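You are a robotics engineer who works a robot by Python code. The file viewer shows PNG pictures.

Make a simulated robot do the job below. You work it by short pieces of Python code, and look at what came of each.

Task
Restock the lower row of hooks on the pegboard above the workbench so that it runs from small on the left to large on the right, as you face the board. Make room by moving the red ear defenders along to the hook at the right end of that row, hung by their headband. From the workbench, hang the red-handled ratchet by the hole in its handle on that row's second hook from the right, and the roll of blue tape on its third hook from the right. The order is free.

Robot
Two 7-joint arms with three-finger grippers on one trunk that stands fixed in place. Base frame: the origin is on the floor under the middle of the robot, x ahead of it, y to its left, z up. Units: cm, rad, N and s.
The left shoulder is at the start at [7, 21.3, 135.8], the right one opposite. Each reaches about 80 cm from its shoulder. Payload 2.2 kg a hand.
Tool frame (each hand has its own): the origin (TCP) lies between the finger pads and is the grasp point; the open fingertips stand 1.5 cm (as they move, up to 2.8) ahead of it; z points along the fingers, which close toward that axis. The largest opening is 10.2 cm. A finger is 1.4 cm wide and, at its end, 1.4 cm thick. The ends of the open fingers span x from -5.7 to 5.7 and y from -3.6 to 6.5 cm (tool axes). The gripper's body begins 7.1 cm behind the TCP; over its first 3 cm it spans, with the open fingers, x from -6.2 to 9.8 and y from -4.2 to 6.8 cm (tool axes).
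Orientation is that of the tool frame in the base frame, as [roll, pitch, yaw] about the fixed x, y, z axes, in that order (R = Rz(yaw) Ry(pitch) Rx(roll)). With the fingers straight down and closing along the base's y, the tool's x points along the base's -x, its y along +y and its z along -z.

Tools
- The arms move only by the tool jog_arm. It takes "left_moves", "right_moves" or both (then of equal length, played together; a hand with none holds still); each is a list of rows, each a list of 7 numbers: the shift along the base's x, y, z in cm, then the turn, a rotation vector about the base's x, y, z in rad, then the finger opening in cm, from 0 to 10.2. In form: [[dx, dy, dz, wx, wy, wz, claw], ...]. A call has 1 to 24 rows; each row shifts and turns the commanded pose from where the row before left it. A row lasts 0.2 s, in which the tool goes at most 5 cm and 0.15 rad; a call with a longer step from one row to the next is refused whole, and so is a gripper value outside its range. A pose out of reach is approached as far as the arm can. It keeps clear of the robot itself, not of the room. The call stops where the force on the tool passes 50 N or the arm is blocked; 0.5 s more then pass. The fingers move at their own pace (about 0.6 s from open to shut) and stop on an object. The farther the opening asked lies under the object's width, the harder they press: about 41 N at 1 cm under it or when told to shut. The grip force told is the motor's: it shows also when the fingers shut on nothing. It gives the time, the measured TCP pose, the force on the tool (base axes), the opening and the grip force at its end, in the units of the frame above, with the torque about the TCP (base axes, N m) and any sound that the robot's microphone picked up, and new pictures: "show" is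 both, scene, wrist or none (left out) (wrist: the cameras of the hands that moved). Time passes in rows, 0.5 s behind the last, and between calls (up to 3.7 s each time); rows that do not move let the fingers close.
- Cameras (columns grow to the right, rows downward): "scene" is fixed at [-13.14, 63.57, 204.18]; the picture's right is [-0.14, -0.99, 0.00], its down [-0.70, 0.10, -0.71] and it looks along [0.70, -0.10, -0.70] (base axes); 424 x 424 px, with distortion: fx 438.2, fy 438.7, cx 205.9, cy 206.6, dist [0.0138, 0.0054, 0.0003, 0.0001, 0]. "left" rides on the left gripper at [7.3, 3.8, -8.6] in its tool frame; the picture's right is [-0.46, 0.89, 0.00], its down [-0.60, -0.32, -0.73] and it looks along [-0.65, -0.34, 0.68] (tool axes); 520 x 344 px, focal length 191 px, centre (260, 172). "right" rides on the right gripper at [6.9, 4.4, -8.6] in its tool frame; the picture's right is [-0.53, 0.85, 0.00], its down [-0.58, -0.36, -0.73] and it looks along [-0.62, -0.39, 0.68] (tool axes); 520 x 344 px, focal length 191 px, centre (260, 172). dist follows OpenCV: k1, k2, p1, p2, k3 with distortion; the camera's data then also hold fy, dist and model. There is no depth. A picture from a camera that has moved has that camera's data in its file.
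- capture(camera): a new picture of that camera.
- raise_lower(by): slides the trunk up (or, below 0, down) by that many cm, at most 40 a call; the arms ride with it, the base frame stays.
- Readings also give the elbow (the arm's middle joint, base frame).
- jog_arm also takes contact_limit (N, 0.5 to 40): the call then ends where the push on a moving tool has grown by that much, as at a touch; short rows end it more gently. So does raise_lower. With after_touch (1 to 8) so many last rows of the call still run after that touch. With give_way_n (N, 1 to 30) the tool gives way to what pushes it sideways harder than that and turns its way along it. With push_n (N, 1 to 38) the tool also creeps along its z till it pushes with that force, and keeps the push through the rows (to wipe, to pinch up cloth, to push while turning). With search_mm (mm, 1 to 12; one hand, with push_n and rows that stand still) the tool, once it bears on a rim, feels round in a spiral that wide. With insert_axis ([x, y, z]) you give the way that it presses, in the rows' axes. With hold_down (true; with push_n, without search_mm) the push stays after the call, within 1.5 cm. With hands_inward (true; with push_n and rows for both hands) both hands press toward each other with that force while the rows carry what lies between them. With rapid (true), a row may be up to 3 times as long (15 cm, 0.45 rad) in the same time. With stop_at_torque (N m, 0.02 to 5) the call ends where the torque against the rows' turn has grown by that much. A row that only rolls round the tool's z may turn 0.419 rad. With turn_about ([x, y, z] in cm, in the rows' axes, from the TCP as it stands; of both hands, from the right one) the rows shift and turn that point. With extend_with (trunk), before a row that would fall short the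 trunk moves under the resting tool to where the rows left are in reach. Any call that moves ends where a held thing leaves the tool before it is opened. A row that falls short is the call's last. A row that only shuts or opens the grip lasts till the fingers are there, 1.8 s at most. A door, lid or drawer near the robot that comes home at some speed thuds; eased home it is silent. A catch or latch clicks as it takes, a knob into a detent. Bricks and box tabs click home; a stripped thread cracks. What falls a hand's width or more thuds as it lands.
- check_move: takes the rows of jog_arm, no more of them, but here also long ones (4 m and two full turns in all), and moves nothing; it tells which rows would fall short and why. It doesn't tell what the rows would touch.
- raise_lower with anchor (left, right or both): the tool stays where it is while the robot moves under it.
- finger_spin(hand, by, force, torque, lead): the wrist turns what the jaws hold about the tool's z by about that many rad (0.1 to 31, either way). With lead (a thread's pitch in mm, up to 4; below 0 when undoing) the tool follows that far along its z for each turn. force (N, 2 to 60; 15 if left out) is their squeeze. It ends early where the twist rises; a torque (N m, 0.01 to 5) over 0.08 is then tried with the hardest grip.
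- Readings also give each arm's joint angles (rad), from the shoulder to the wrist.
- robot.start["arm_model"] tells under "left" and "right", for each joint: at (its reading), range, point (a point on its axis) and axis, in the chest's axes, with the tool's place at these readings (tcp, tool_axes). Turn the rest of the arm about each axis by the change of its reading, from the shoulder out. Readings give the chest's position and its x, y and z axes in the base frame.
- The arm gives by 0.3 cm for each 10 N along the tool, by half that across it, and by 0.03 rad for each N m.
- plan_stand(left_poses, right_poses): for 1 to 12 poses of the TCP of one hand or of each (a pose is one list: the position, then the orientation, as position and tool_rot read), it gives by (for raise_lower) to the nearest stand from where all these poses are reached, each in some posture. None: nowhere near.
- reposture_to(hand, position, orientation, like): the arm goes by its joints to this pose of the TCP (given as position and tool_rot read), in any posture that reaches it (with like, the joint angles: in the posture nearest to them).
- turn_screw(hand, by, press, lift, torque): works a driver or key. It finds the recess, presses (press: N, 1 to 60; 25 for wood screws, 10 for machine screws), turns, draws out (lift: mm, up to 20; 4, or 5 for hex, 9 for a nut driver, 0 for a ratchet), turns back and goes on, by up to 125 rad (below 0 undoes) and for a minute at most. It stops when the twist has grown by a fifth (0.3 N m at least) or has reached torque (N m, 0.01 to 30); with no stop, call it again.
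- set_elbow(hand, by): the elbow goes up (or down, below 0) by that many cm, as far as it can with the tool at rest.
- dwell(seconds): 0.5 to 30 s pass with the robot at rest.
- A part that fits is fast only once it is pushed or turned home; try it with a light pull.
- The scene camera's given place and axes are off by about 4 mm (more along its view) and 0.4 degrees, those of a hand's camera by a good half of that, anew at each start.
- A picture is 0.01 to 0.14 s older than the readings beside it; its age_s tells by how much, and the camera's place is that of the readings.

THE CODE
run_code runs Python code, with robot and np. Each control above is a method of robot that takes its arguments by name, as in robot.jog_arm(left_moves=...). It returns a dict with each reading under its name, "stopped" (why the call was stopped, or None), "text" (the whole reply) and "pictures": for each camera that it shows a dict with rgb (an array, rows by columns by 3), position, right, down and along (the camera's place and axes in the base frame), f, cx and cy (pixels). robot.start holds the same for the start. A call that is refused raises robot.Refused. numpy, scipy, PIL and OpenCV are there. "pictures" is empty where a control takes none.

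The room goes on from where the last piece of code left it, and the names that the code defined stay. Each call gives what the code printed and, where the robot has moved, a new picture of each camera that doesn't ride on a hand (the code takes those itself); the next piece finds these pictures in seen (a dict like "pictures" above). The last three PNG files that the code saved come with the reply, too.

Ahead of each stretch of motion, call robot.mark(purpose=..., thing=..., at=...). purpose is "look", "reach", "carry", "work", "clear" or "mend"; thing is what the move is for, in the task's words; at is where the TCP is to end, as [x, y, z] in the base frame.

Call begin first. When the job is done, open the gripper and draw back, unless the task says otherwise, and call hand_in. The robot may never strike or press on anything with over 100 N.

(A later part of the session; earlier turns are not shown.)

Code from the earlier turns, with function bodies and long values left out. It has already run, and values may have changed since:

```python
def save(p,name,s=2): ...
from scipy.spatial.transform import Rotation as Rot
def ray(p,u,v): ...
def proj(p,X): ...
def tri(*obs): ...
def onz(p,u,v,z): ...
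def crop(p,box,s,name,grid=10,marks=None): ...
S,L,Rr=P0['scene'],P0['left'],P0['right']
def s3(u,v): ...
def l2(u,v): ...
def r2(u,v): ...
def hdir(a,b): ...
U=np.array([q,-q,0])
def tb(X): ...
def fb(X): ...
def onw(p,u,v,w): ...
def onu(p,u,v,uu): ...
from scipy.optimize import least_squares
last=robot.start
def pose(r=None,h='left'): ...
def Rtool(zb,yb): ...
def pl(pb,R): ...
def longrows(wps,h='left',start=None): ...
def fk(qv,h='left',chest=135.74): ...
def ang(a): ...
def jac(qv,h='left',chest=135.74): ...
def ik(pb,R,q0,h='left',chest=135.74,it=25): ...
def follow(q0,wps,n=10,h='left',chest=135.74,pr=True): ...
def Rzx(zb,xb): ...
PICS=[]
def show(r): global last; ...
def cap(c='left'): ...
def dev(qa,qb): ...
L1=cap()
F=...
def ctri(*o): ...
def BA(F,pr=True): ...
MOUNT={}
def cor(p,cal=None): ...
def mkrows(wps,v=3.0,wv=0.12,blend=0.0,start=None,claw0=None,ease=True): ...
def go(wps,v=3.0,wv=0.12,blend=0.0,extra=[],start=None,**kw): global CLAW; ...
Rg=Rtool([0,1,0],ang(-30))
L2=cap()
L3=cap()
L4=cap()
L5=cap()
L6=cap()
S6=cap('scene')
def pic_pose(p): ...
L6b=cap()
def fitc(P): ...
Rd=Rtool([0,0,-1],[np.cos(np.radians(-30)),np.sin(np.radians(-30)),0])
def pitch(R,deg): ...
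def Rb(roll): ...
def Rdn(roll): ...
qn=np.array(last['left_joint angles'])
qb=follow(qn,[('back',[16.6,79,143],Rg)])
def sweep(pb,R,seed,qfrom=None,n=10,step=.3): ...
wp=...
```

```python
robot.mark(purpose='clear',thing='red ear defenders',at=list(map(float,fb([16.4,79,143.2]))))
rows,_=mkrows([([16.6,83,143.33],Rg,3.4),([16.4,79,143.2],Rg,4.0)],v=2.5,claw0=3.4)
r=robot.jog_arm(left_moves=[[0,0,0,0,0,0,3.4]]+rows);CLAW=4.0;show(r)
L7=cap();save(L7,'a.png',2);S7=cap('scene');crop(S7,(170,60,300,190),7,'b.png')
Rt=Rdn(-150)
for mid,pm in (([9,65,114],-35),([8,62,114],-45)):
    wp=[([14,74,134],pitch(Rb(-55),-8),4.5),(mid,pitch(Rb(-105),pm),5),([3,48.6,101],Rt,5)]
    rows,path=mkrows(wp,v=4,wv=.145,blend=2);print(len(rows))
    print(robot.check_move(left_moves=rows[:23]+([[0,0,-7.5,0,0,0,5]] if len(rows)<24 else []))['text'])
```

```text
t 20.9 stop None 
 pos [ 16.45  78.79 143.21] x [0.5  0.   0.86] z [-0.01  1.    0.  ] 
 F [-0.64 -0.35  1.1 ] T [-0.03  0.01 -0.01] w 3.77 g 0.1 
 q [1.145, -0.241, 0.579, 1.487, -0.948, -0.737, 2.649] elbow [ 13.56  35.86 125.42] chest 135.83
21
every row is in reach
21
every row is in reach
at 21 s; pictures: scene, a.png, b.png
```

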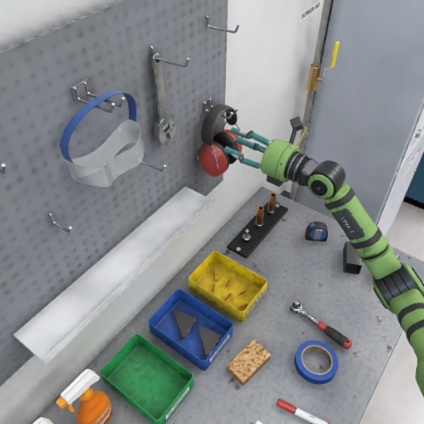

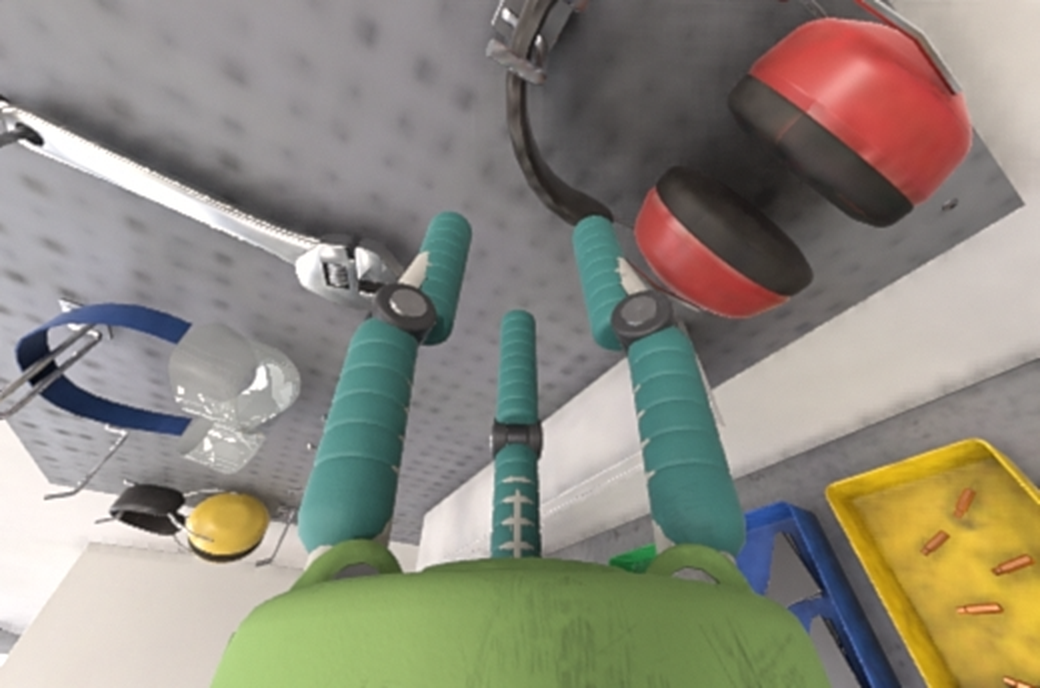

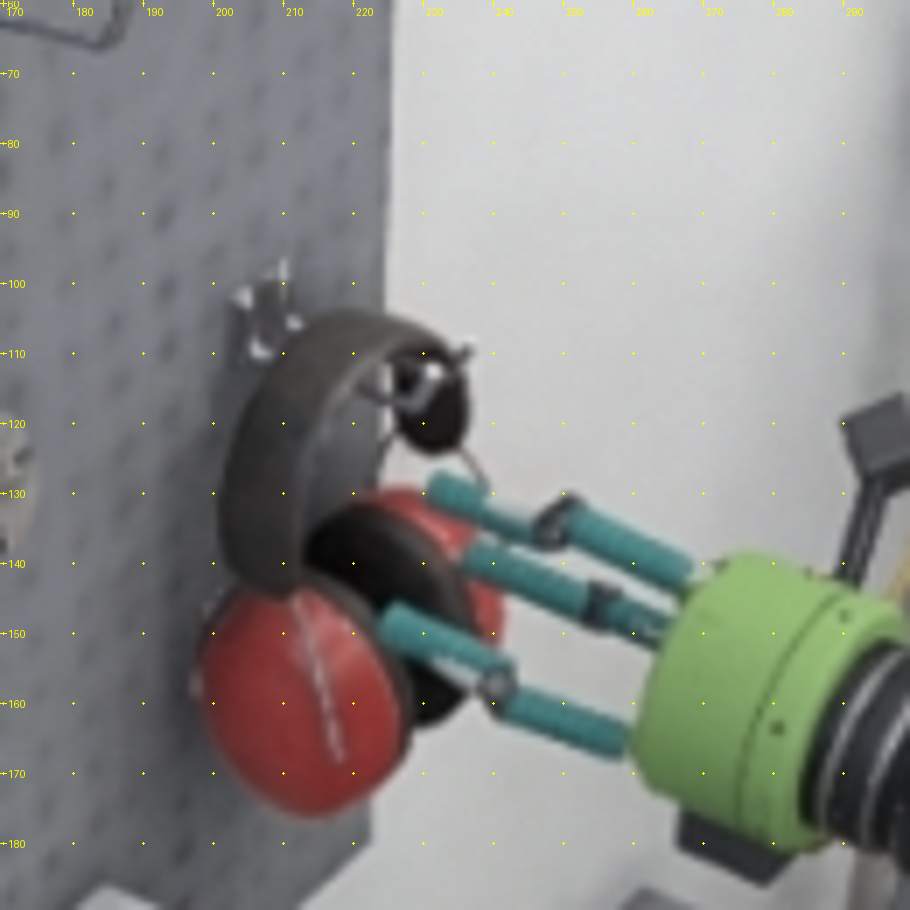

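```python
robot.mark(purpose='reach',thing='roll of blue tape',at=list(map(float,fb([2.9,48,93.5]))))
wp=[([14,74,134],pitch(Rb(-55),-8),4.5),([8,62,114],pitch(Rb(-105),-45),5),([3,48.4,99.5],Rt,5.2)]
r=go(wp,v=4,wv=.145,blend=2)
L8=cap();save(L8,'a.png',2)
```

```text
t 27.4 stop None 
 pos [ 3.02 48.5  99.3 ] x [ 0.5  -0.87 -0.01] z [-0.01  0.   -1.  ] 
 F [ 0.   -0.71  0.6 ] T [ 0.01  0.01 -0.01] w 4.82 g 0.0 
 q [0.234, 1.077, -0.506, 2.059, 1.038, -1.607, 1.97] elbow [-24.2   42.67 121.27] chest 135.89
at 27 s; pictures: scene, a.png
```

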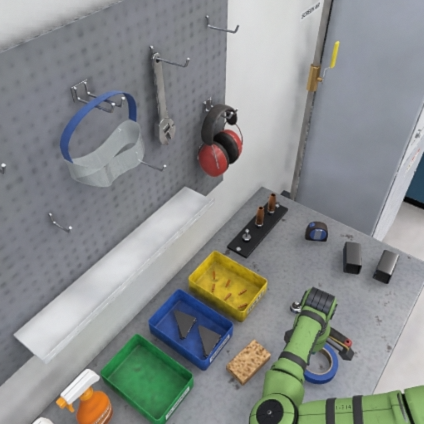

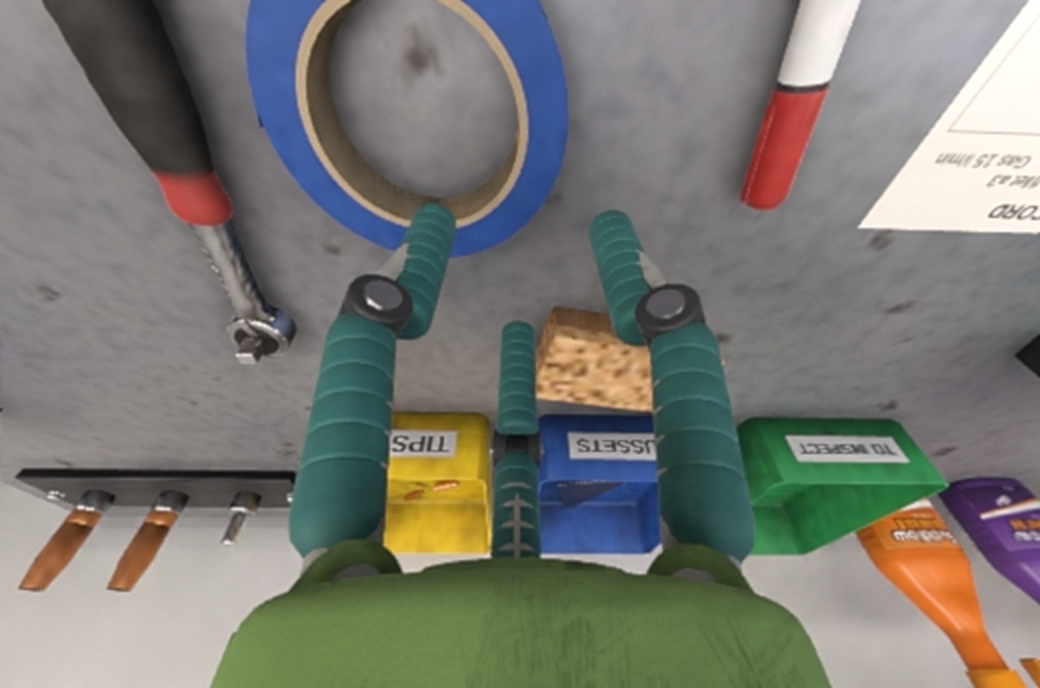

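```python
def avgpose(p):
    if 'avg' in p: return
    t,R=pic_pose(p);p['tcp_read']=p['tcp'];p['tcp']=(p['tcp']+t)/2;p['R']=Rot.concatenate([p['R'],R]).mean();p['avg']=1
for p in [L]+[p for p in PICS if p['cam']=='left']: avgpose(p)
F['spot3'].append((L8,209.5,28.5));F['spot1'].append((L8,165.5,124));F['drive'].append((L8,123,178))
PT=BA(F)
c8=cor(L8)
for zt in (92.2,92.5,92.8):
    print(zt,fitc([tb(onz(c8,u/2,v/2,zt)) for u,v in [(247,40),(270,150),(330,215),(380,246),(480,250),(540,205),(568,110),(541,0)]]),
      fitc([tb(onz(cor(S),*uv,zt)) for uv in [(313,339.3),(295.5,354),(302,372),(319,379.7),(337.7,363),(330,346)]]),
      fitc([tb(onz(c8,u/2,v/2,zt)) for u,v in [(352,0),(306,80),(335,165),(400,218),(470,212),(520,130),(490,45),(440,0)]]))
th=np.linspace(0,6.28,40)
crop(L8,(110,0,300,140),5,'a.png',marks=[proj(c8,fb([7.4+rr*np.cos(t),45.4+rr*np.sin(t),zz])) for t in th for rr,zz in ((5.6,92.5),(3.83,92.5),(3.83,90.1))])
```

```text
cal/sig [-0.12  0.04  0.27 -0.06 -0.56  1.07  0.65  0.66  1.02 -0.12 -1.19  0.03  0.43 -0.65 -0.74  0.72  1.8  -1.65]
Btip [ -3.59  84.5  146.89] sd [0.04 0.1  0.09] res [ 0.18  0.11 -0.71 -0.11 -0.41  0.39  0.28  0.26 -0.03  0.18 -0.21 -0.91]
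Bbend [ -3.58  85.41 145.17] sd [0.04 0.11 0.1 ] res [ 0.17 -0.56  0.39  0.46 -1.53  0.69  0.74  0.06 -0.04  0.34  0.2  -0.55]
Btop [ -3.58  92.49 146.67] sd [0.05 0.13 0.09] res [ 0.46 -0.21 -0.12  0.29  0.12  0.01  0.09 -0.38  0.17  0.37  0.17  0.35]
bandend [ -8.79  87.67 138.83] sd [0.05 0.15 0.11] res [ 0.01 -0.09  0.06  0.2   0.13  0.18]
pivot [ -9.11  85.71 132.34] sd [0.05 0.16 0.14] res [-0.17  0.33 -0.34 -0.15 -0.33 -0.26]
Atop [-26.4   92.59 146.76] sd [0.1  0.18 0.12] res [ 0.  0. -0. -0.]
Aroot [-26.38  92.33 144.9 ] sd [0.1  0.15 0.1 ] res [-0.15 -0.44  0.29  0.03 -0.02  0.23]
Abend [-26.54  88.24 144.96] sd [0.1  0.16 0.12] res [ 0.04  0.25 -0.14 -0.22]
Atip [-26.42  87.13 146.76] sd [0.1  0.13 0.1 ] res [ 0.11 -0.2  -0.47  0.49  0.29  0.05 -0.02 -0.36]
gog1 [-14.82  83.59 167.26] sd [0.09 0.13 0.11] res [-0.16  0.25 -0.08 -0.11]
gog2 [-12.58  83.62 167.25] sd [0.09 0.13 0.11] res [-0.02  0.02 -0.01 -0.01]
shelf [-41.97  92.69 125.61] sd [0.14 0.21 0.2 ] res [-0.03 -0.06  0.05  0.08]
hole [16.49 41.1  92.8 ] sd [0.17 0.13 0.44] res [ 0.02 -0.19  0.13 -0.09 -0.15 -0.11]
spot1 [12.9  52.48 90.09] sd [0.12 0.16 0.29] res [-0.14  0.27  0.38 -0.16 -0.26 -0.21 -0.21  0.1 ]
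spot2 [15.87 38.02 90.18] sd [0.17 0.13 0.47] res [ 0.25 -0.14  0.28 -0.41  0.01  0.1 ]
spot3 [ 6.69 43.8  90.63] sd [0.12 0.1  0.5 ] res [ 0.19 -0.03  0.27 -0.28 -0.05  0.01]
drive [18.69 58.05 93.08] sd [0.14 0.16 0.21] res [-0.37  0.44  0.33 -0.29  0.5   0.07 -0.38 -0.14]
bcorner [ 29.22  92.37 115.72] sd [0.33 0.35 0.36] res [-0.16 -0.67 -0.4  -0.33  0.01 -0.26]
bench1 [55.3  92.08 94.23] sd [3.59 2.01 3.64] res [-0.04  0.12 -0.01  0.19]
bench2 [57.25 30.8  92.25] sd [0.74 0.23 0.93] res [-0.11 -0.42  0.12  0.35]
Broot [ -3.48  91.66 145.1 ] sd [0.05 0.25 0.11] res [-0.15  0.49  0.17 -0.23]
C1tip [ 20.75  84.55 146.94] sd [0.07 0.17 0.1 ] res [-0.01 -0.02 -0.    0.08]
C1bend [ 20.8   85.53 145.18] sd [0.06 0.17 0.11] res [-0.01 -0.02  0.01  0.09]
C1root [ 20.79  92.16 145.09] sd [0.06 0.19 0.11] res [ 0.08  0.14  0.02 -0.5 ]
C2tip [ 22.84  84.46 146.96] sd [0.05 0.18 0.1 ] res [-0.03 -0.04 -0.02  0.24]
C2bend [ 22.97  85.46 145.16] sd [0.05 0.18 0.11] res [-0.01 -0.02  0.    0.11]
92.2 (array([ 6.85, 45.69,  5.72]), np.float64(0.14080183833715498)) (array([ 7.08, 45.57,  5.63]), np.float64(0.09042871554061271)) (array([ 6.79, 45.7 ,  3.84]), np.float64(0.09414340022952272))
92.5 (array([ 6.78, 45.59,  5.61]), np.float64(0.13810223428001756)) (array([ 6.92, 45.54,  5.62]), np.float64(0.09018613536044473)) (array([ 6.72, 45.6 ,  3.76]), np.float64(0.09233838185390031))
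92.8 (array([ 6.71, 45.49,  5.51]), np.float64(0.13540263056857693)) (array([ 6.76, 45.52,  5.6 ]), np.float64(0.08994355547411814)) (array([ 6.65, 45.5 ,  3.69]), np.float64(0.09053336349720453))
at 27 s; pictures: a.png
```

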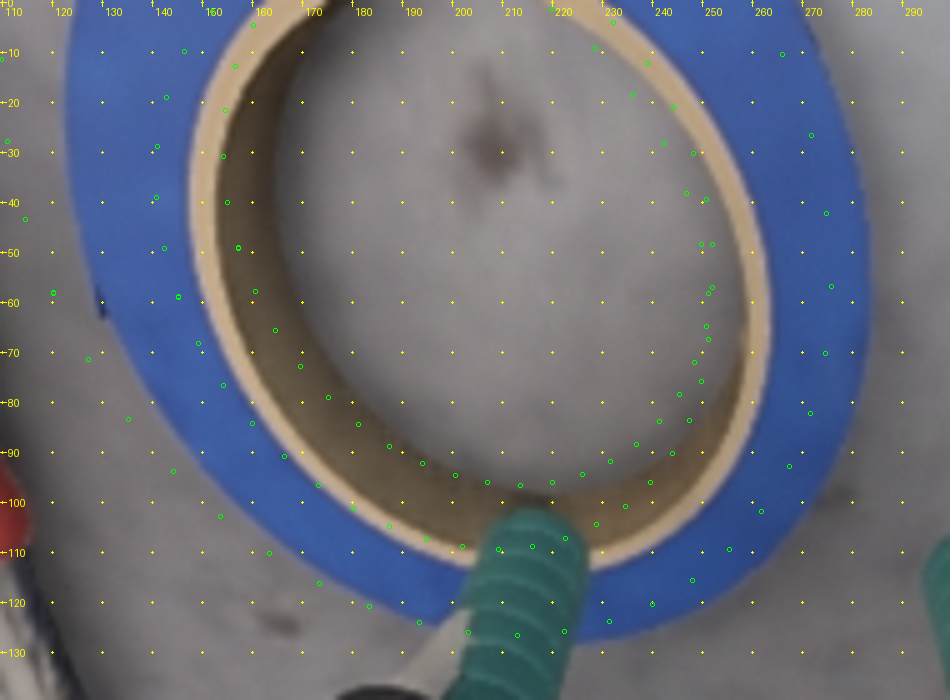

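```python
r=go([([2.36,48.17,96.5],Rt,5.2),([2.34,48.15,93.25],Rt,5.2)],v=2,blend=.5,extra=[[0]*7])
L9=cap();save(L9,'a.png',2)
Rh=Rb(-150)
wp=[([1.5,49.5,101],Rt,0),([-14,63,122],pitch(Rh,-45),0),([-29.5,77,144],Rh,0),([-30.85,82,146.7],Rh,0)]
rows,path=mkrows(wp,v=4.2,wv=.14,blend=1.5);print(len(rows));print(np.array([p for p,_ in path]))
print(robot.check_move(left_moves=rows+[[*fb([0,7.5,0]),0,0,0,0],[0,0,-3,0,0,0,0]])['text'])
```

```text
t 29.6 stop None 
 pos [ 2.4  48.03 93.36] x [ 0.5  -0.87  0.  ] z [ 0. -0. -1.] 
 F [0.64 1.48 0.3 ] T [ 0.03  0.03 -0.03] w 1.88 g 41.1 
 q [0.147, 1.025, -0.557, 1.953, 0.93, -1.463, 1.922] elbow [-24.38  40.94 119.4 ] chest 135.89
20
[[  2.28  48.22  94.33]
 [  1.93  48.78  97.24]
 [  0.7   50.06 100.74]
 [ -0.89  51.56 104.02]
 [ -2.94  53.37 107.02]
 [ -5.1   55.25 109.94]
 [ -7.25  57.12 112.86]
 [ -9.41  59.   115.78]
 [-11.57  60.88 118.71]
 [-13.7   62.76 121.64]
 [-15.82  64.65 124.59]
 [-17.91  66.53 127.55]
 [-20.    68.42 130.52]
 [-22.09  70.31 133.49]
 [-24.18  72.2  136.45]
 [-26.27  74.08 139.42]
 [-28.13  76.3  142.17]
 [-29.82  78.74 144.76]
 [-30.62  81.15 146.24]
 [-30.85  82.   146.7 ]]
every row is in reach
at 30 s; pictures: scene, a.png
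```

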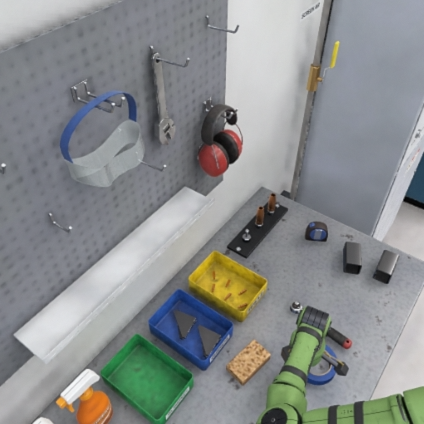

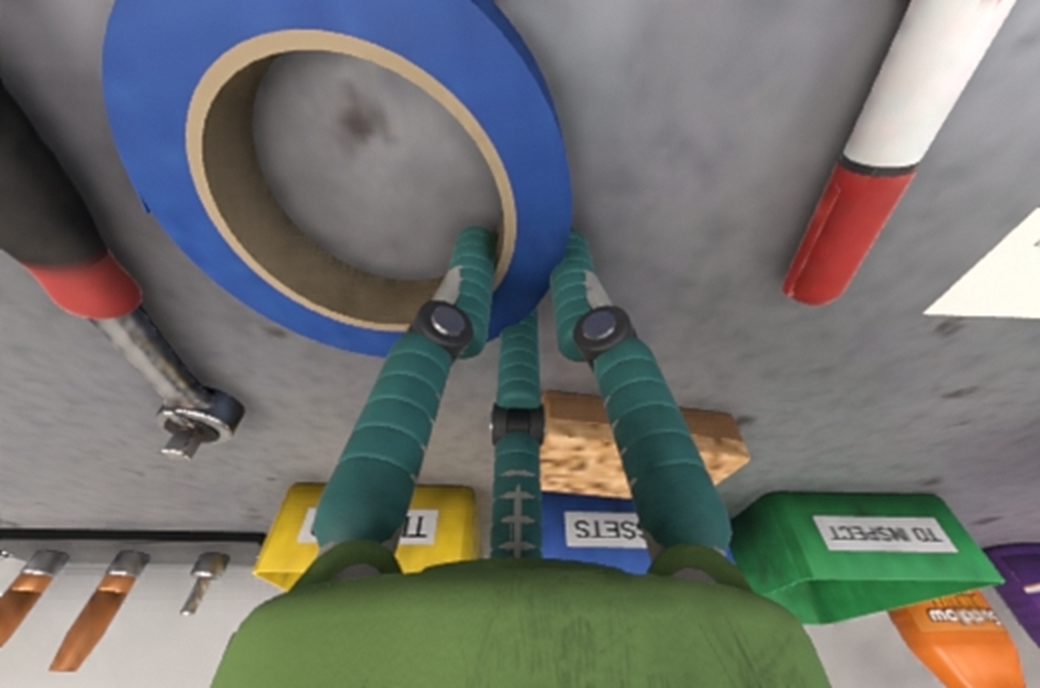

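```python
robot.mark(purpose='carry',thing='roll of blue tape',at=list(map(float,fb([-30.8,88.1,143.8]))))
r=go(wp,v=4.2,wv=.14,blend=1.5)
L10=cap();avgpose(L10);avgpose(L9);save(L10,'a.png',2);S10=cap('scene');crop(S10,(20,140,170,290),6,'b.png')
c=cor(L10)
print([proj(c,fb(PT[k]))*2 for k in ('Atip','Abend','Aroot')])
```

```text
t 31.5 stop stopped in row 6 (left hand): the held thing left the tool; the commanded pose is now the measured one 
 pos [ -4.09  54.36 108.72] x [ 0.5  -0.83 -0.24] z [ 0.    0.28 -0.96] 
 F [ 0.07 -0.35  0.4 ] T [0.04 0.01 0.02] w 0.03 g 41.4 
 q [0.094, 1.705, -0.429, 2.267, 1.152, -1.211, 2.098] elbow [-29.8   43.06 138.76] chest 135.8
[array([ 841.42, 1104.43]), array([ 820.64, 1035.49]), array([779.51, 972.48])]
at 31 s; pictures: scene, a.png, b.png
```

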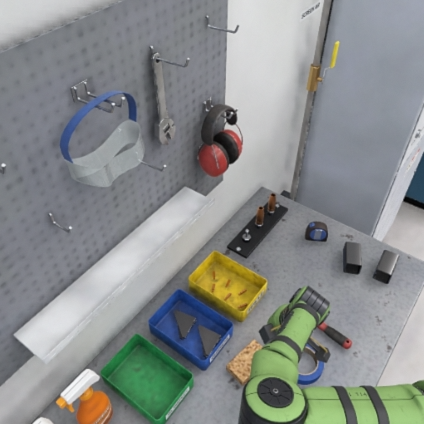

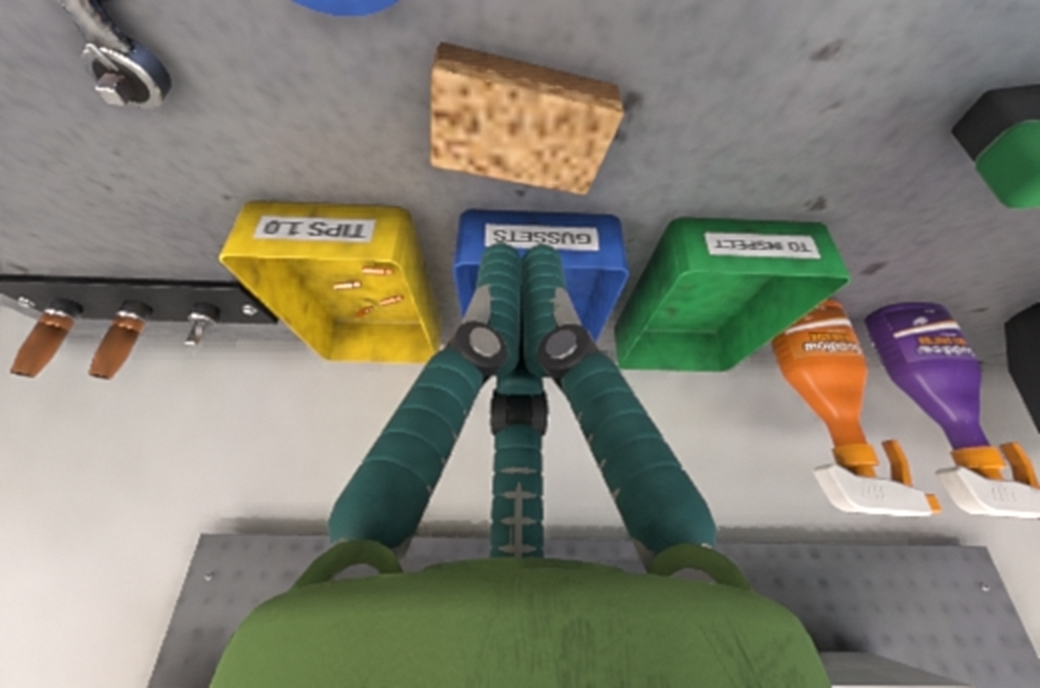

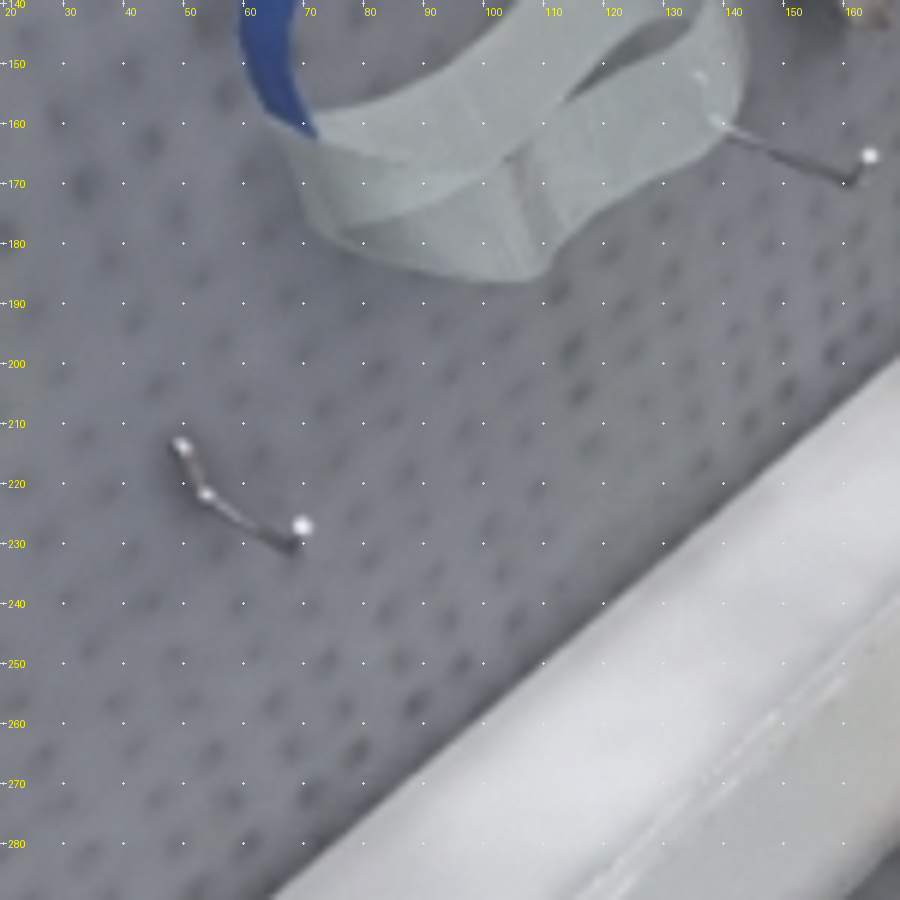

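```python
print(r['text'])
def toolcam(p):
    o=dict(p);o['tcp']=np.zeros(3);o['R']=Rot.identity();return cor(o)
tc=toolcam(L9)
def fing(rad,zs): return [proj(tc,[rad*np.cos(a),rad*np.sin(a),z]) for a in np.radians([-30,90,210]) for z in zs]
crop(L9,(200,95,330,215),8,'a.png',marks=fing(1.75,[-2,-1,0,1,2,3]))
crop(L10,(200,95,330,215),8,'b.png',marks=fing(.82,[-2,-1,0,1,2,3]))
crop(S10,(250,290,370,400),8,'c.png',marks=[proj(cor(S),fb([6.9+5.6*np.cos(t),45.55+5.6*np.sin(t),92.5])) for t in th])
```

```text
time_s: 31.5
left_position: [35.55, 41.33, 108.72]
left_tool_rot: [-2.993, 0.247, -1.814]
left_force: [-0.2, -0.3, 0.4]
left_torque: [0.04, -0.02, 0.02]
left_width: 0.03
left_finger_force: 41.4
left_joint angles: [0.094, 1.705, -0.429, 2.267, 1.152, -1.211, 2.098]
left_elbow: [9.38, 51.52, 138.76]
right_position: [28.49, 2.48, 152.39]
right_tool_rot: [3.139, 0.0, 3.14]
right_force: [-0.5, 0.7, -0.8]
right_torque: [-0.03, 0.02, -0.02]
right_width: 9.94
right_finger_force: 0.1
right_joint angles: [2.594, 0.122, -1.522, 1.299, -0.583, 1.929, -1.742]
right_elbow: [22.48, -22.06, 161.67]
left joints allow a turn about the tool's z of: [5.585, -0.873]
trunk travel left (down, up): [-89.5, 4.5]
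chest position: [-0.01, -0.0, 135.8]
chest axes: [[1.0, 0.0, -0.0002], [0.0, 1.0, -0.0004], [0.0002, 0.0004, 1.0]]
stopped in row 6 (left hand): the held thing left the tool; the commanded pose is now the measured one
at 31 s; pictures: a.png, b.png, c.png
```

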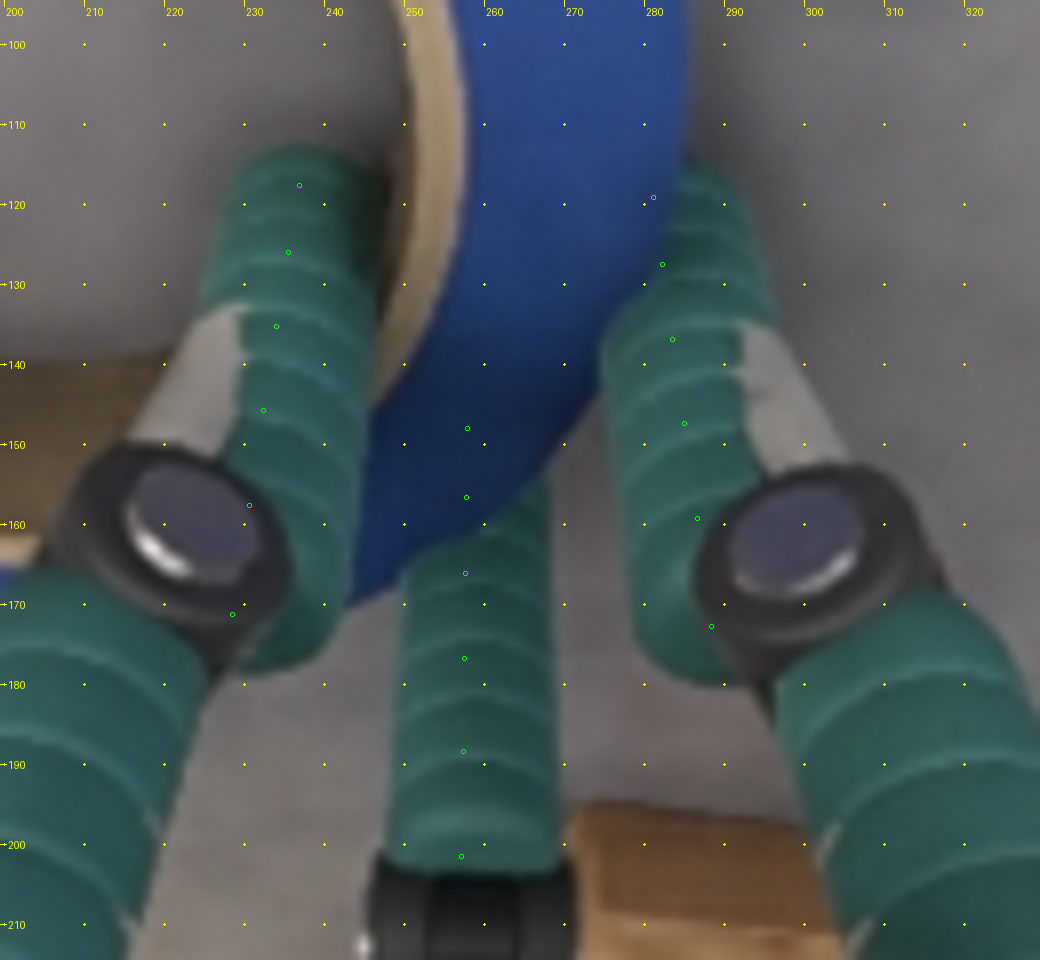

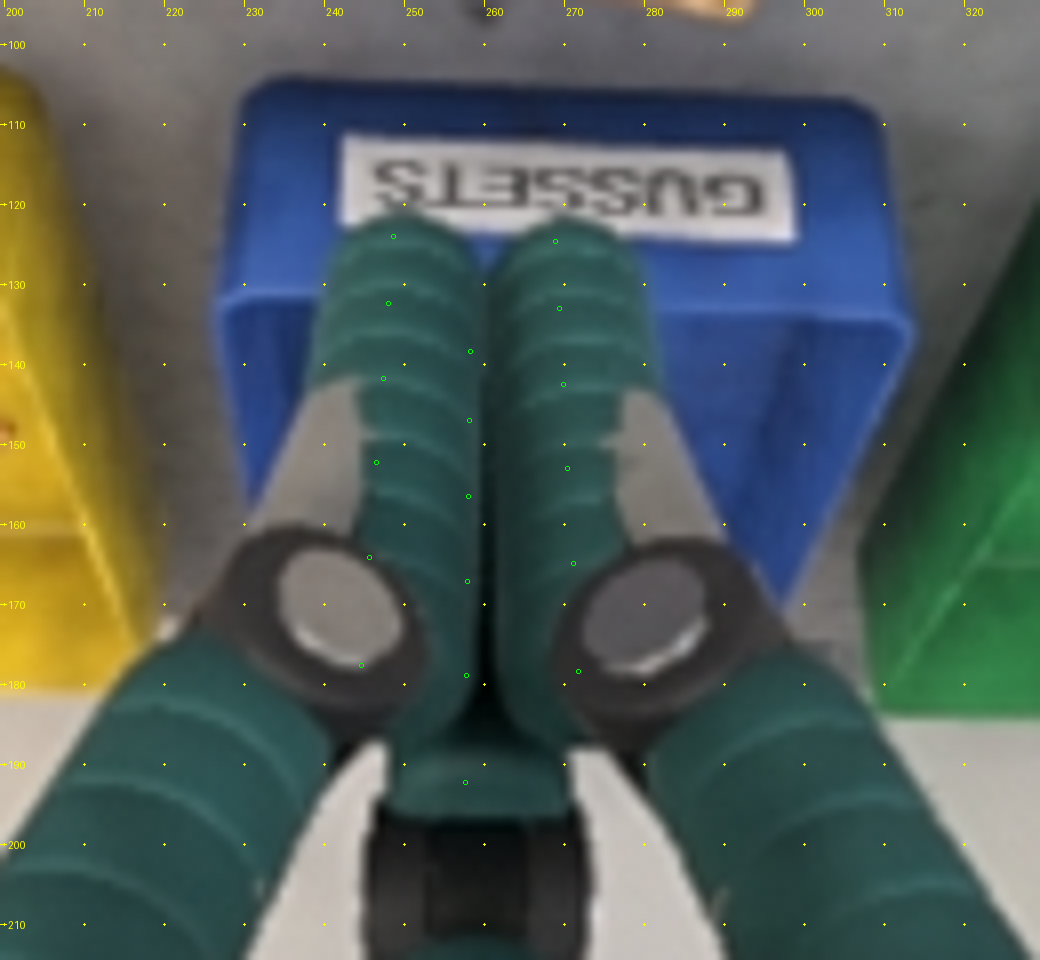

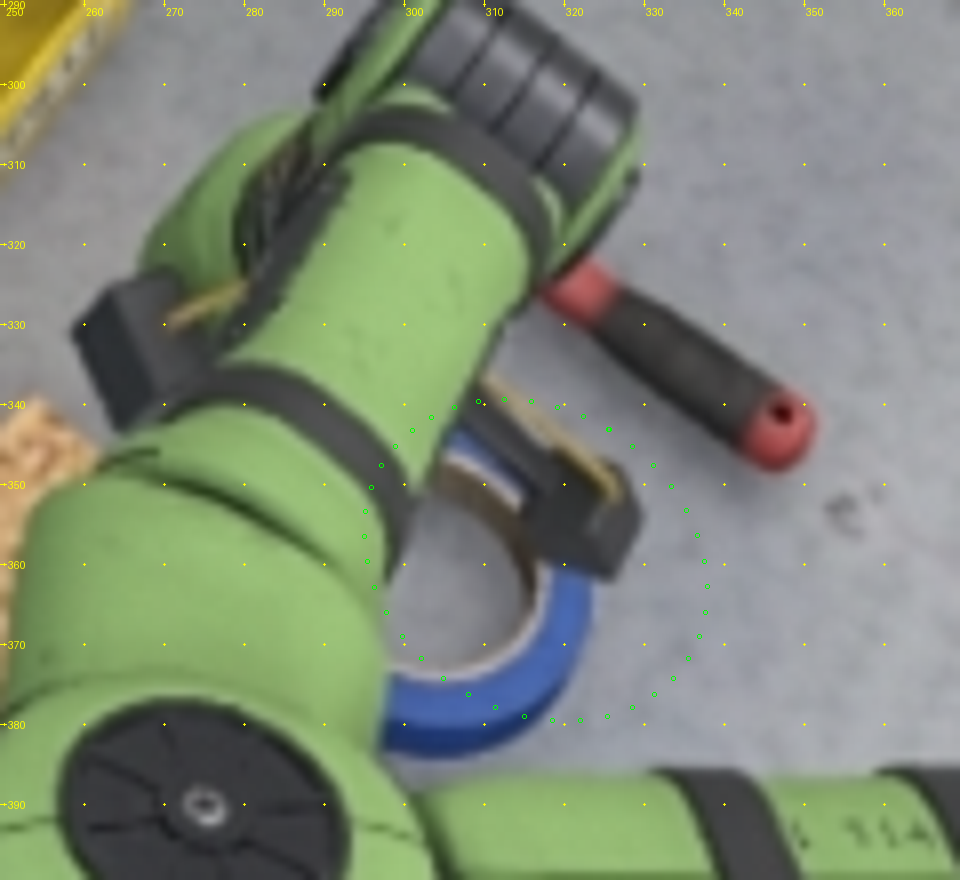

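```python
pts=[tb(onz(cor(S),*uv,92.5)) for uv in [(305,347),(312,351.5),(316.8,362),(314,370),(305,374.2),(298.5,373.3)]]
print(fitc(pts))
s=least_squares(lambda x:np.linalg.norm(np.array(pts)[:,:2]-x,axis=1)-4.0,[4,48]);print(s.x)
print([tb(onz(cor(L10),u/2,v/2,92.45)) for u,v in [(293,0),(345,15),(398,0)]])
```

```text
(array([ 4.34, 48.54,  3.92]), np.float64(0.011280894612412773))
[ 4.32 48.63]
[array([ 6.64, 53.58, 92.45]), array([ 4.42, 54.07, 92.45]), array([ 1.72, 53.38, 92.45])]
at 31 s; pictures: none, as the robot has not moved
```

```python
Rt=Rdn(-205)
robot.mark(purpose='mend',thing='roll of blue tape',at=list(map(float,fb([4.2,48.55,93.05]))))
wp=[([4.2,48.55,99],Rt,2.6),([4.2,48.55,93.05],Rt,2.6,1.7)]
rows,path=mkrows(wp,v=3,wv=.14,blend=1);print(np.array([p for p,_ in path]));t=robot.check_move(left_moves=rows)['text'];print(t)
if t.startswith('every'):
    r=go(wp,v=3,wv=.14,blend=1,extra=[[0]*6+[2.6],[0]*6+[6.5]])
    L11=cap();avgpose(L11);save(L11,'a.png',2)
```

```text
[[ -3.81  54.17 108.4 ]
 [ -2.99  53.59 107.43]
 [ -1.86  52.8  106.11]
 [ -0.73  52.01 104.79]
 [  0.4   51.22 103.46]
 [  1.52  50.43 102.14]
 [  2.65  49.63 100.81]
 [  3.63  48.95  99.45]
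 [  4.13  48.6   97.94]
 [  4.2   48.55  96.31]
 [  4.2   48.55  94.66]
 [  4.2   48.55  93.45]
 [  4.2   48.55  93.05]]
every row is in reach
t 34.9 stop None 
 pos [ 4.36 48.62 92.97] x [-0.42 -0.91  0.  ] z [ 0.   -0.01 -1.  ] 
 F [ 0.42  0.28 -0.9 ] T [0.03 0.01 0.01] w 6.2 g 0.0 
 q [0.272, 1.004, -0.674, 1.894, 0.944, -1.456, 0.979] elbow [-22.46  42.37 119.16] chest 135.8
at 35 s; pictures: scene, a.png
```

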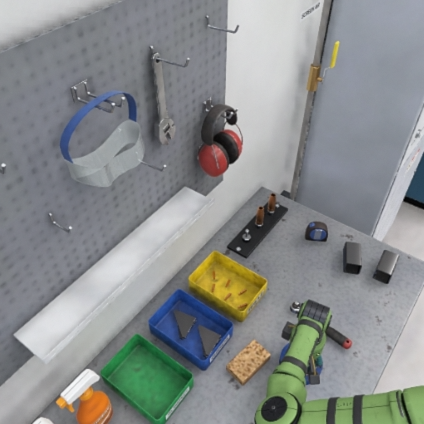

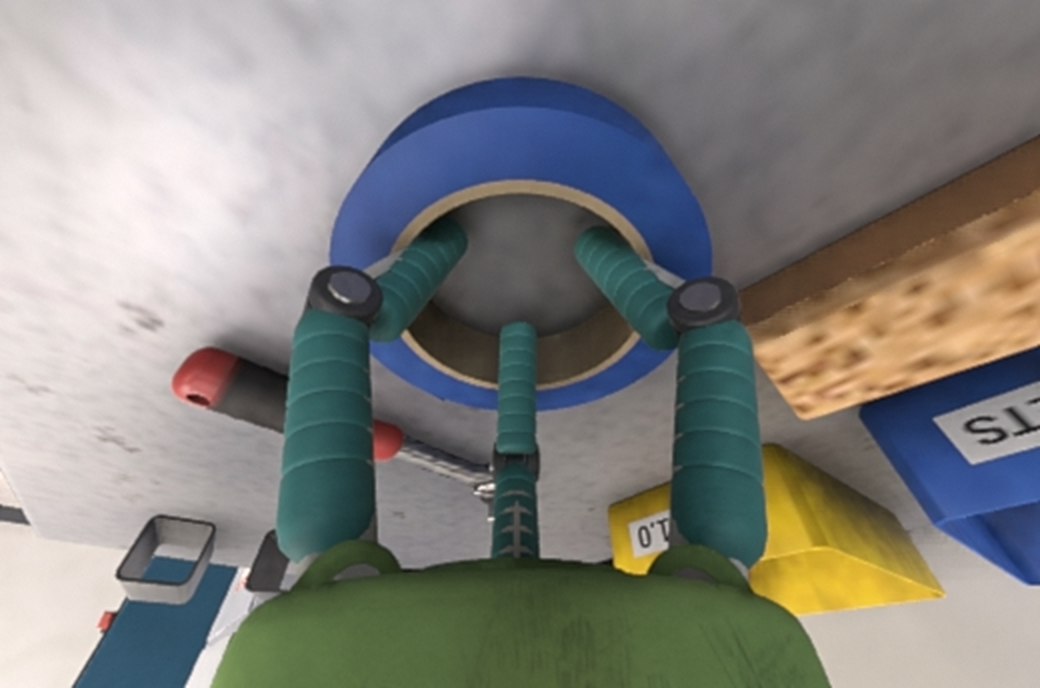

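```python
cc,e=fitc([tb(onz(cor(L11),u/2,v/2,92.45)) for u,v in [(520,107),(400,143),(345,210),(331,255),(400,380),(470,406),(570,406),(640,380),(711,260),(695,205),(640,143)]]);print(cc,e)
a=np.radians(335);g=cc[:2]+5.0*np.array([np.cos(a),np.sin(a)]);print(g)
p0=tb(pose()[0])
robot.mark(purpose='mend',thing='roll of blue tape',at=list(map(float,fb([*g,92.95]))))
wp=[([p0[0],p0[1],96.0],Rt,4.6),([(p0[0]+g[0])/2,(p0[1]+g[1])/2,97.2],Rt,5),([*g,96.2],Rt,5.2),([*g,92.95],Rt,5.2,1.3)]
CLAW=4.6
r=go(wp,v=1.8,blend=.5,extra=[[0]*7])
L12=cap();avgpose(L12);save(L12,'a.png',2)
```

```text
[ 4.47 49.01  5.74] 0.1068418979014174
[ 9.  46.9]
t 38.2 stop None 
 pos [ 8.93 47.06 92.92] x [-0.42 -0.91  0.  ] z [-0.01  0.   -1.  ] 
 F [-0.57  0.57  0.5 ] T [-0.07 -0.   -0.02] w 1.9 g 41.2 
 q [0.37, 0.853, -0.735, 1.861, 0.866, -1.555, 1.04] elbow [-18.4   41.87 116.8 ] chest 135.8
at 38 s; pictures: scene, a.png
```

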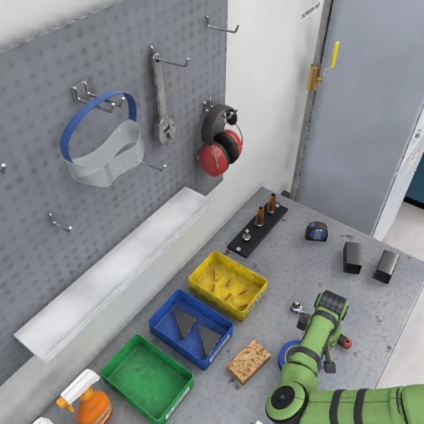

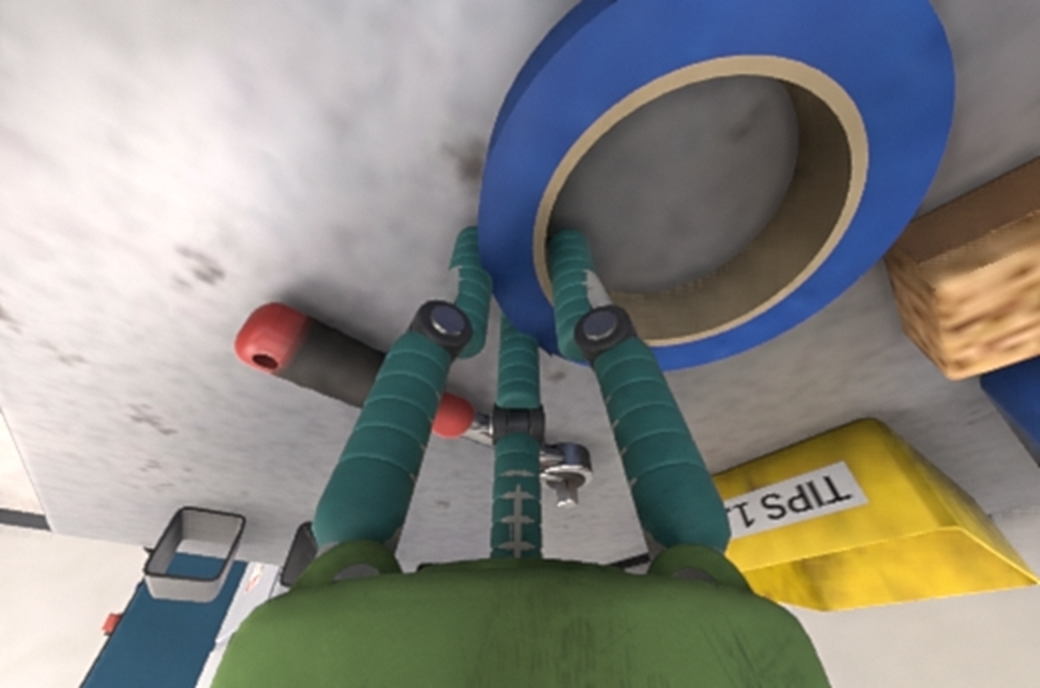

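```python
robot.mark(purpose='carry',thing='roll of blue tape',at=list(map(float,fb([-21.9,88.4,139.2]))))
r=go([([8.93,47.06,95],Rt,0)],v=.7,show='wrist')
La=r['pictures']['left']
L13=cap();avgpose(L13);save(L13,'a.png',2)
def bluemask(p):
    a=p['rgb'].astype(int);m=(a[...,2]>a[...,0]+35)&(a[...,2]>a[...,1]+22);m[190:]=0;m[:,485:]=0;return m
for p in (L12,La,L13):
    m=bluemask(p);yy,xx=np.nonzero(m);print(m.sum(),xx.mean(),yy.mean(),xx.max())
```

```text
t 39.6 stop None 
 pos [ 9.03 46.96 95.12] x [-0.42 -0.91  0.  ] z [-0.  0. -1.] 
 F [ 0.14 -0.28 -1.  ] T [-0.01 -0.08  0.04] w 1.9 g 41.0 
 q [0.391, 0.873, -0.712, 1.913, 0.901, -1.607, 1.059] elbow [-18.37  42.38 117.01] chest 135.8
16668 360.1714662826974 64.04073674106071 477
16697 360.3084386416722 64.46906629933521 484
16607 360.3025230324562 64.16487023544289 484
at 40 s; pictures: scene, a.png
```

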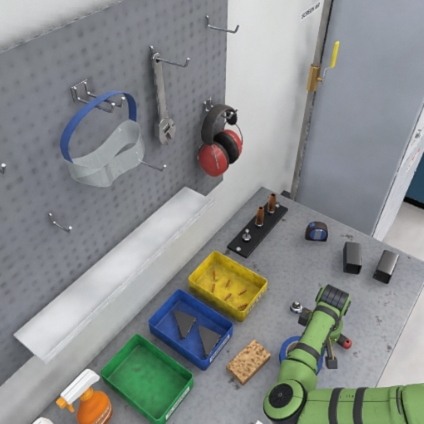

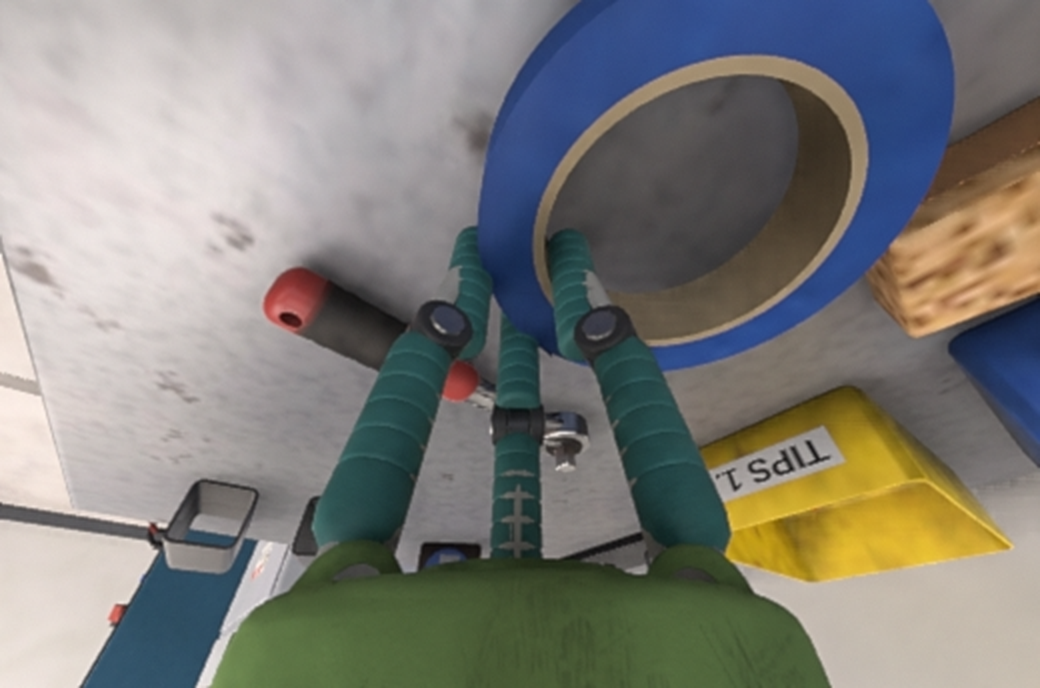

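```python
Rh=Rb(-205)
wp=[([7,50,101],pitch(Rh,-72),0,2.2),([-6,64,119],pitch(Rh,-30),0),([-20.5,77.5,139],Rh,0),([-21.9,82.3,142.2],Rh,0)]
rows,path=mkrows(wp,v=3.5,wv=.12,blend=1.5);print(len(rows))
t=robot.check_move(left_moves=rows)['text'];print(t)
if t.startswith('every'):
    r=go(wp,v=3.5,wv=.12,blend=1.5)
    L14=cap();avgpose(L14);save(L14,'a.png',2);S14=cap('scene');crop(S14,(20,140,170,290),6,'b.png')
    c=cor(L14);print([proj(c,fb(PT[k]))*2 for k in ('Atip','Abend','Aroot')])
```

```text
23
every row is in reach
t 44.8 stop None 
 pos [-21.95  82.28 142.08] x [-0.43  0.   -0.9 ] z [ 0.01  1.   -0.  ] 
 F [ 1.06 -0.07 -0.3 ] T [-0.01 -0.06  0.  ] w 1.9 g 41.1 
 q [0.49, 2.107, -0.817, 1.676, -0.028, -0.553, 1.682] elbow [-32.6   35.67 148.77] chest 135.82
[array([689.12, 213.77]), array([653.46, 169.2 ]), array([628.56, 131.99])]
at 45 s; pictures: scene, a.png, b.png
```

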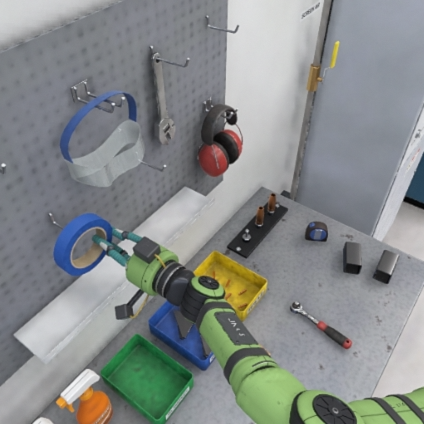

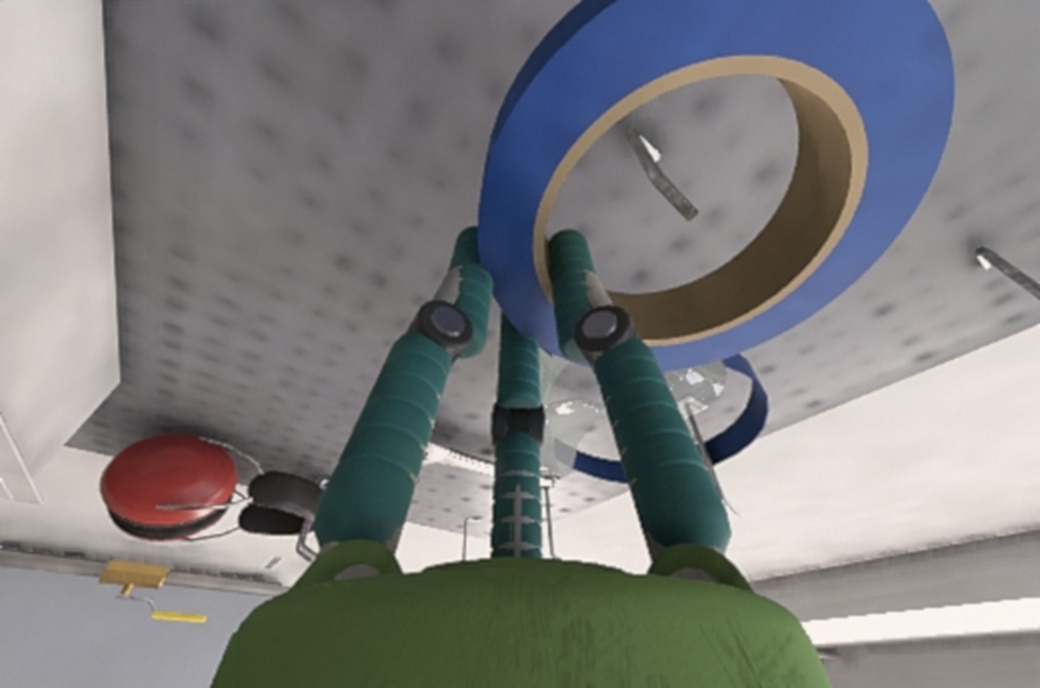

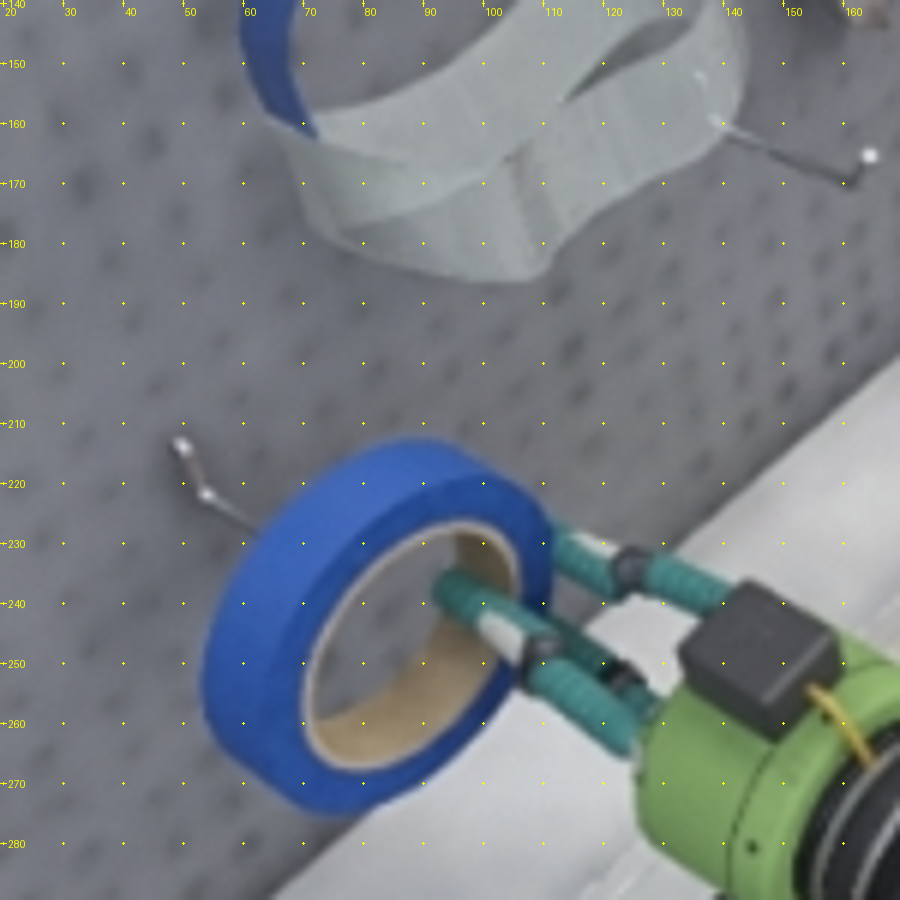

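```python
F['Atip'].append((L14,345.5,107));F['Abend'].append((L14,327,86))
PT=BA(F,False);print(PT['Atip'],PT['Abend'],PT['Aroot'])
c=cor(L14);t0=tb(L14['tcp'])
cc,e=fitc([onw(c,u/2,v/2,t0[1]+.5)[[0,2]] for u,v in [(546,245),(575,168),(650,100),(745,75),(820,100),(850,170),(820,258),(740,322),(660,340)]]);print(cc,e,t0)
off=cc[:2]-t0[[0,2]];ut=(PT['Abend'][0]+PT['Aroot'][0])/2-off[0];zt=(PT['Abend'][2]+PT['Aroot'][2])/2+.25-cc[2]-off[1];print(ut,zt)
assert abs(ut+21.9)<.6 and abs(zt-139.25)<.6
r=go([([ut,87.3,142.1],Rh,0),([ut,88.45,140.6],Rh,0,1.2),([ut,88.45,zt+.03],Rh,0,.7)],v=1.8,blend=.6,extra=[[0]*7]*2)
L15=cap();avgpose(L15);save(L15,'a.png',2);S15=cap('scene');crop(S15,(10,160,160,310),6,'b.png')
```

```text
cal/sig [-0.08 -0.02  0.28 -0.07 -0.54  1.03  0.55  0.69  0.89 -0.2  -1.22  0.02  0.41 -0.63 -0.76  0.7   1.77 -1.63]
[-26.45  87.1  146.79] [-26.49  88.17 145.  ] [-26.37  92.29 144.93]
[-26.46 144.49   3.85] 0.09935900944430953 [-21.98  82.37 142.11]
-21.948735510173403 138.9911453880895
t 47.0 stop None 
 pos [-22.08  88.52 139.29] x [-0.42  0.   -0.91] z [-0.01  1.    0.  ] 
 F [-0.28  0.42  1.  ] T [ 0.01  0.09 -0.02] w 1.89 g 41.3 
 q [0.297, 1.862, -0.565, 1.361, -0.058, -0.463, 1.562] elbow [-30.82  41.05 143.43] chest 135.77
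at 47 s; pictures: scene, a.png, b.png
```

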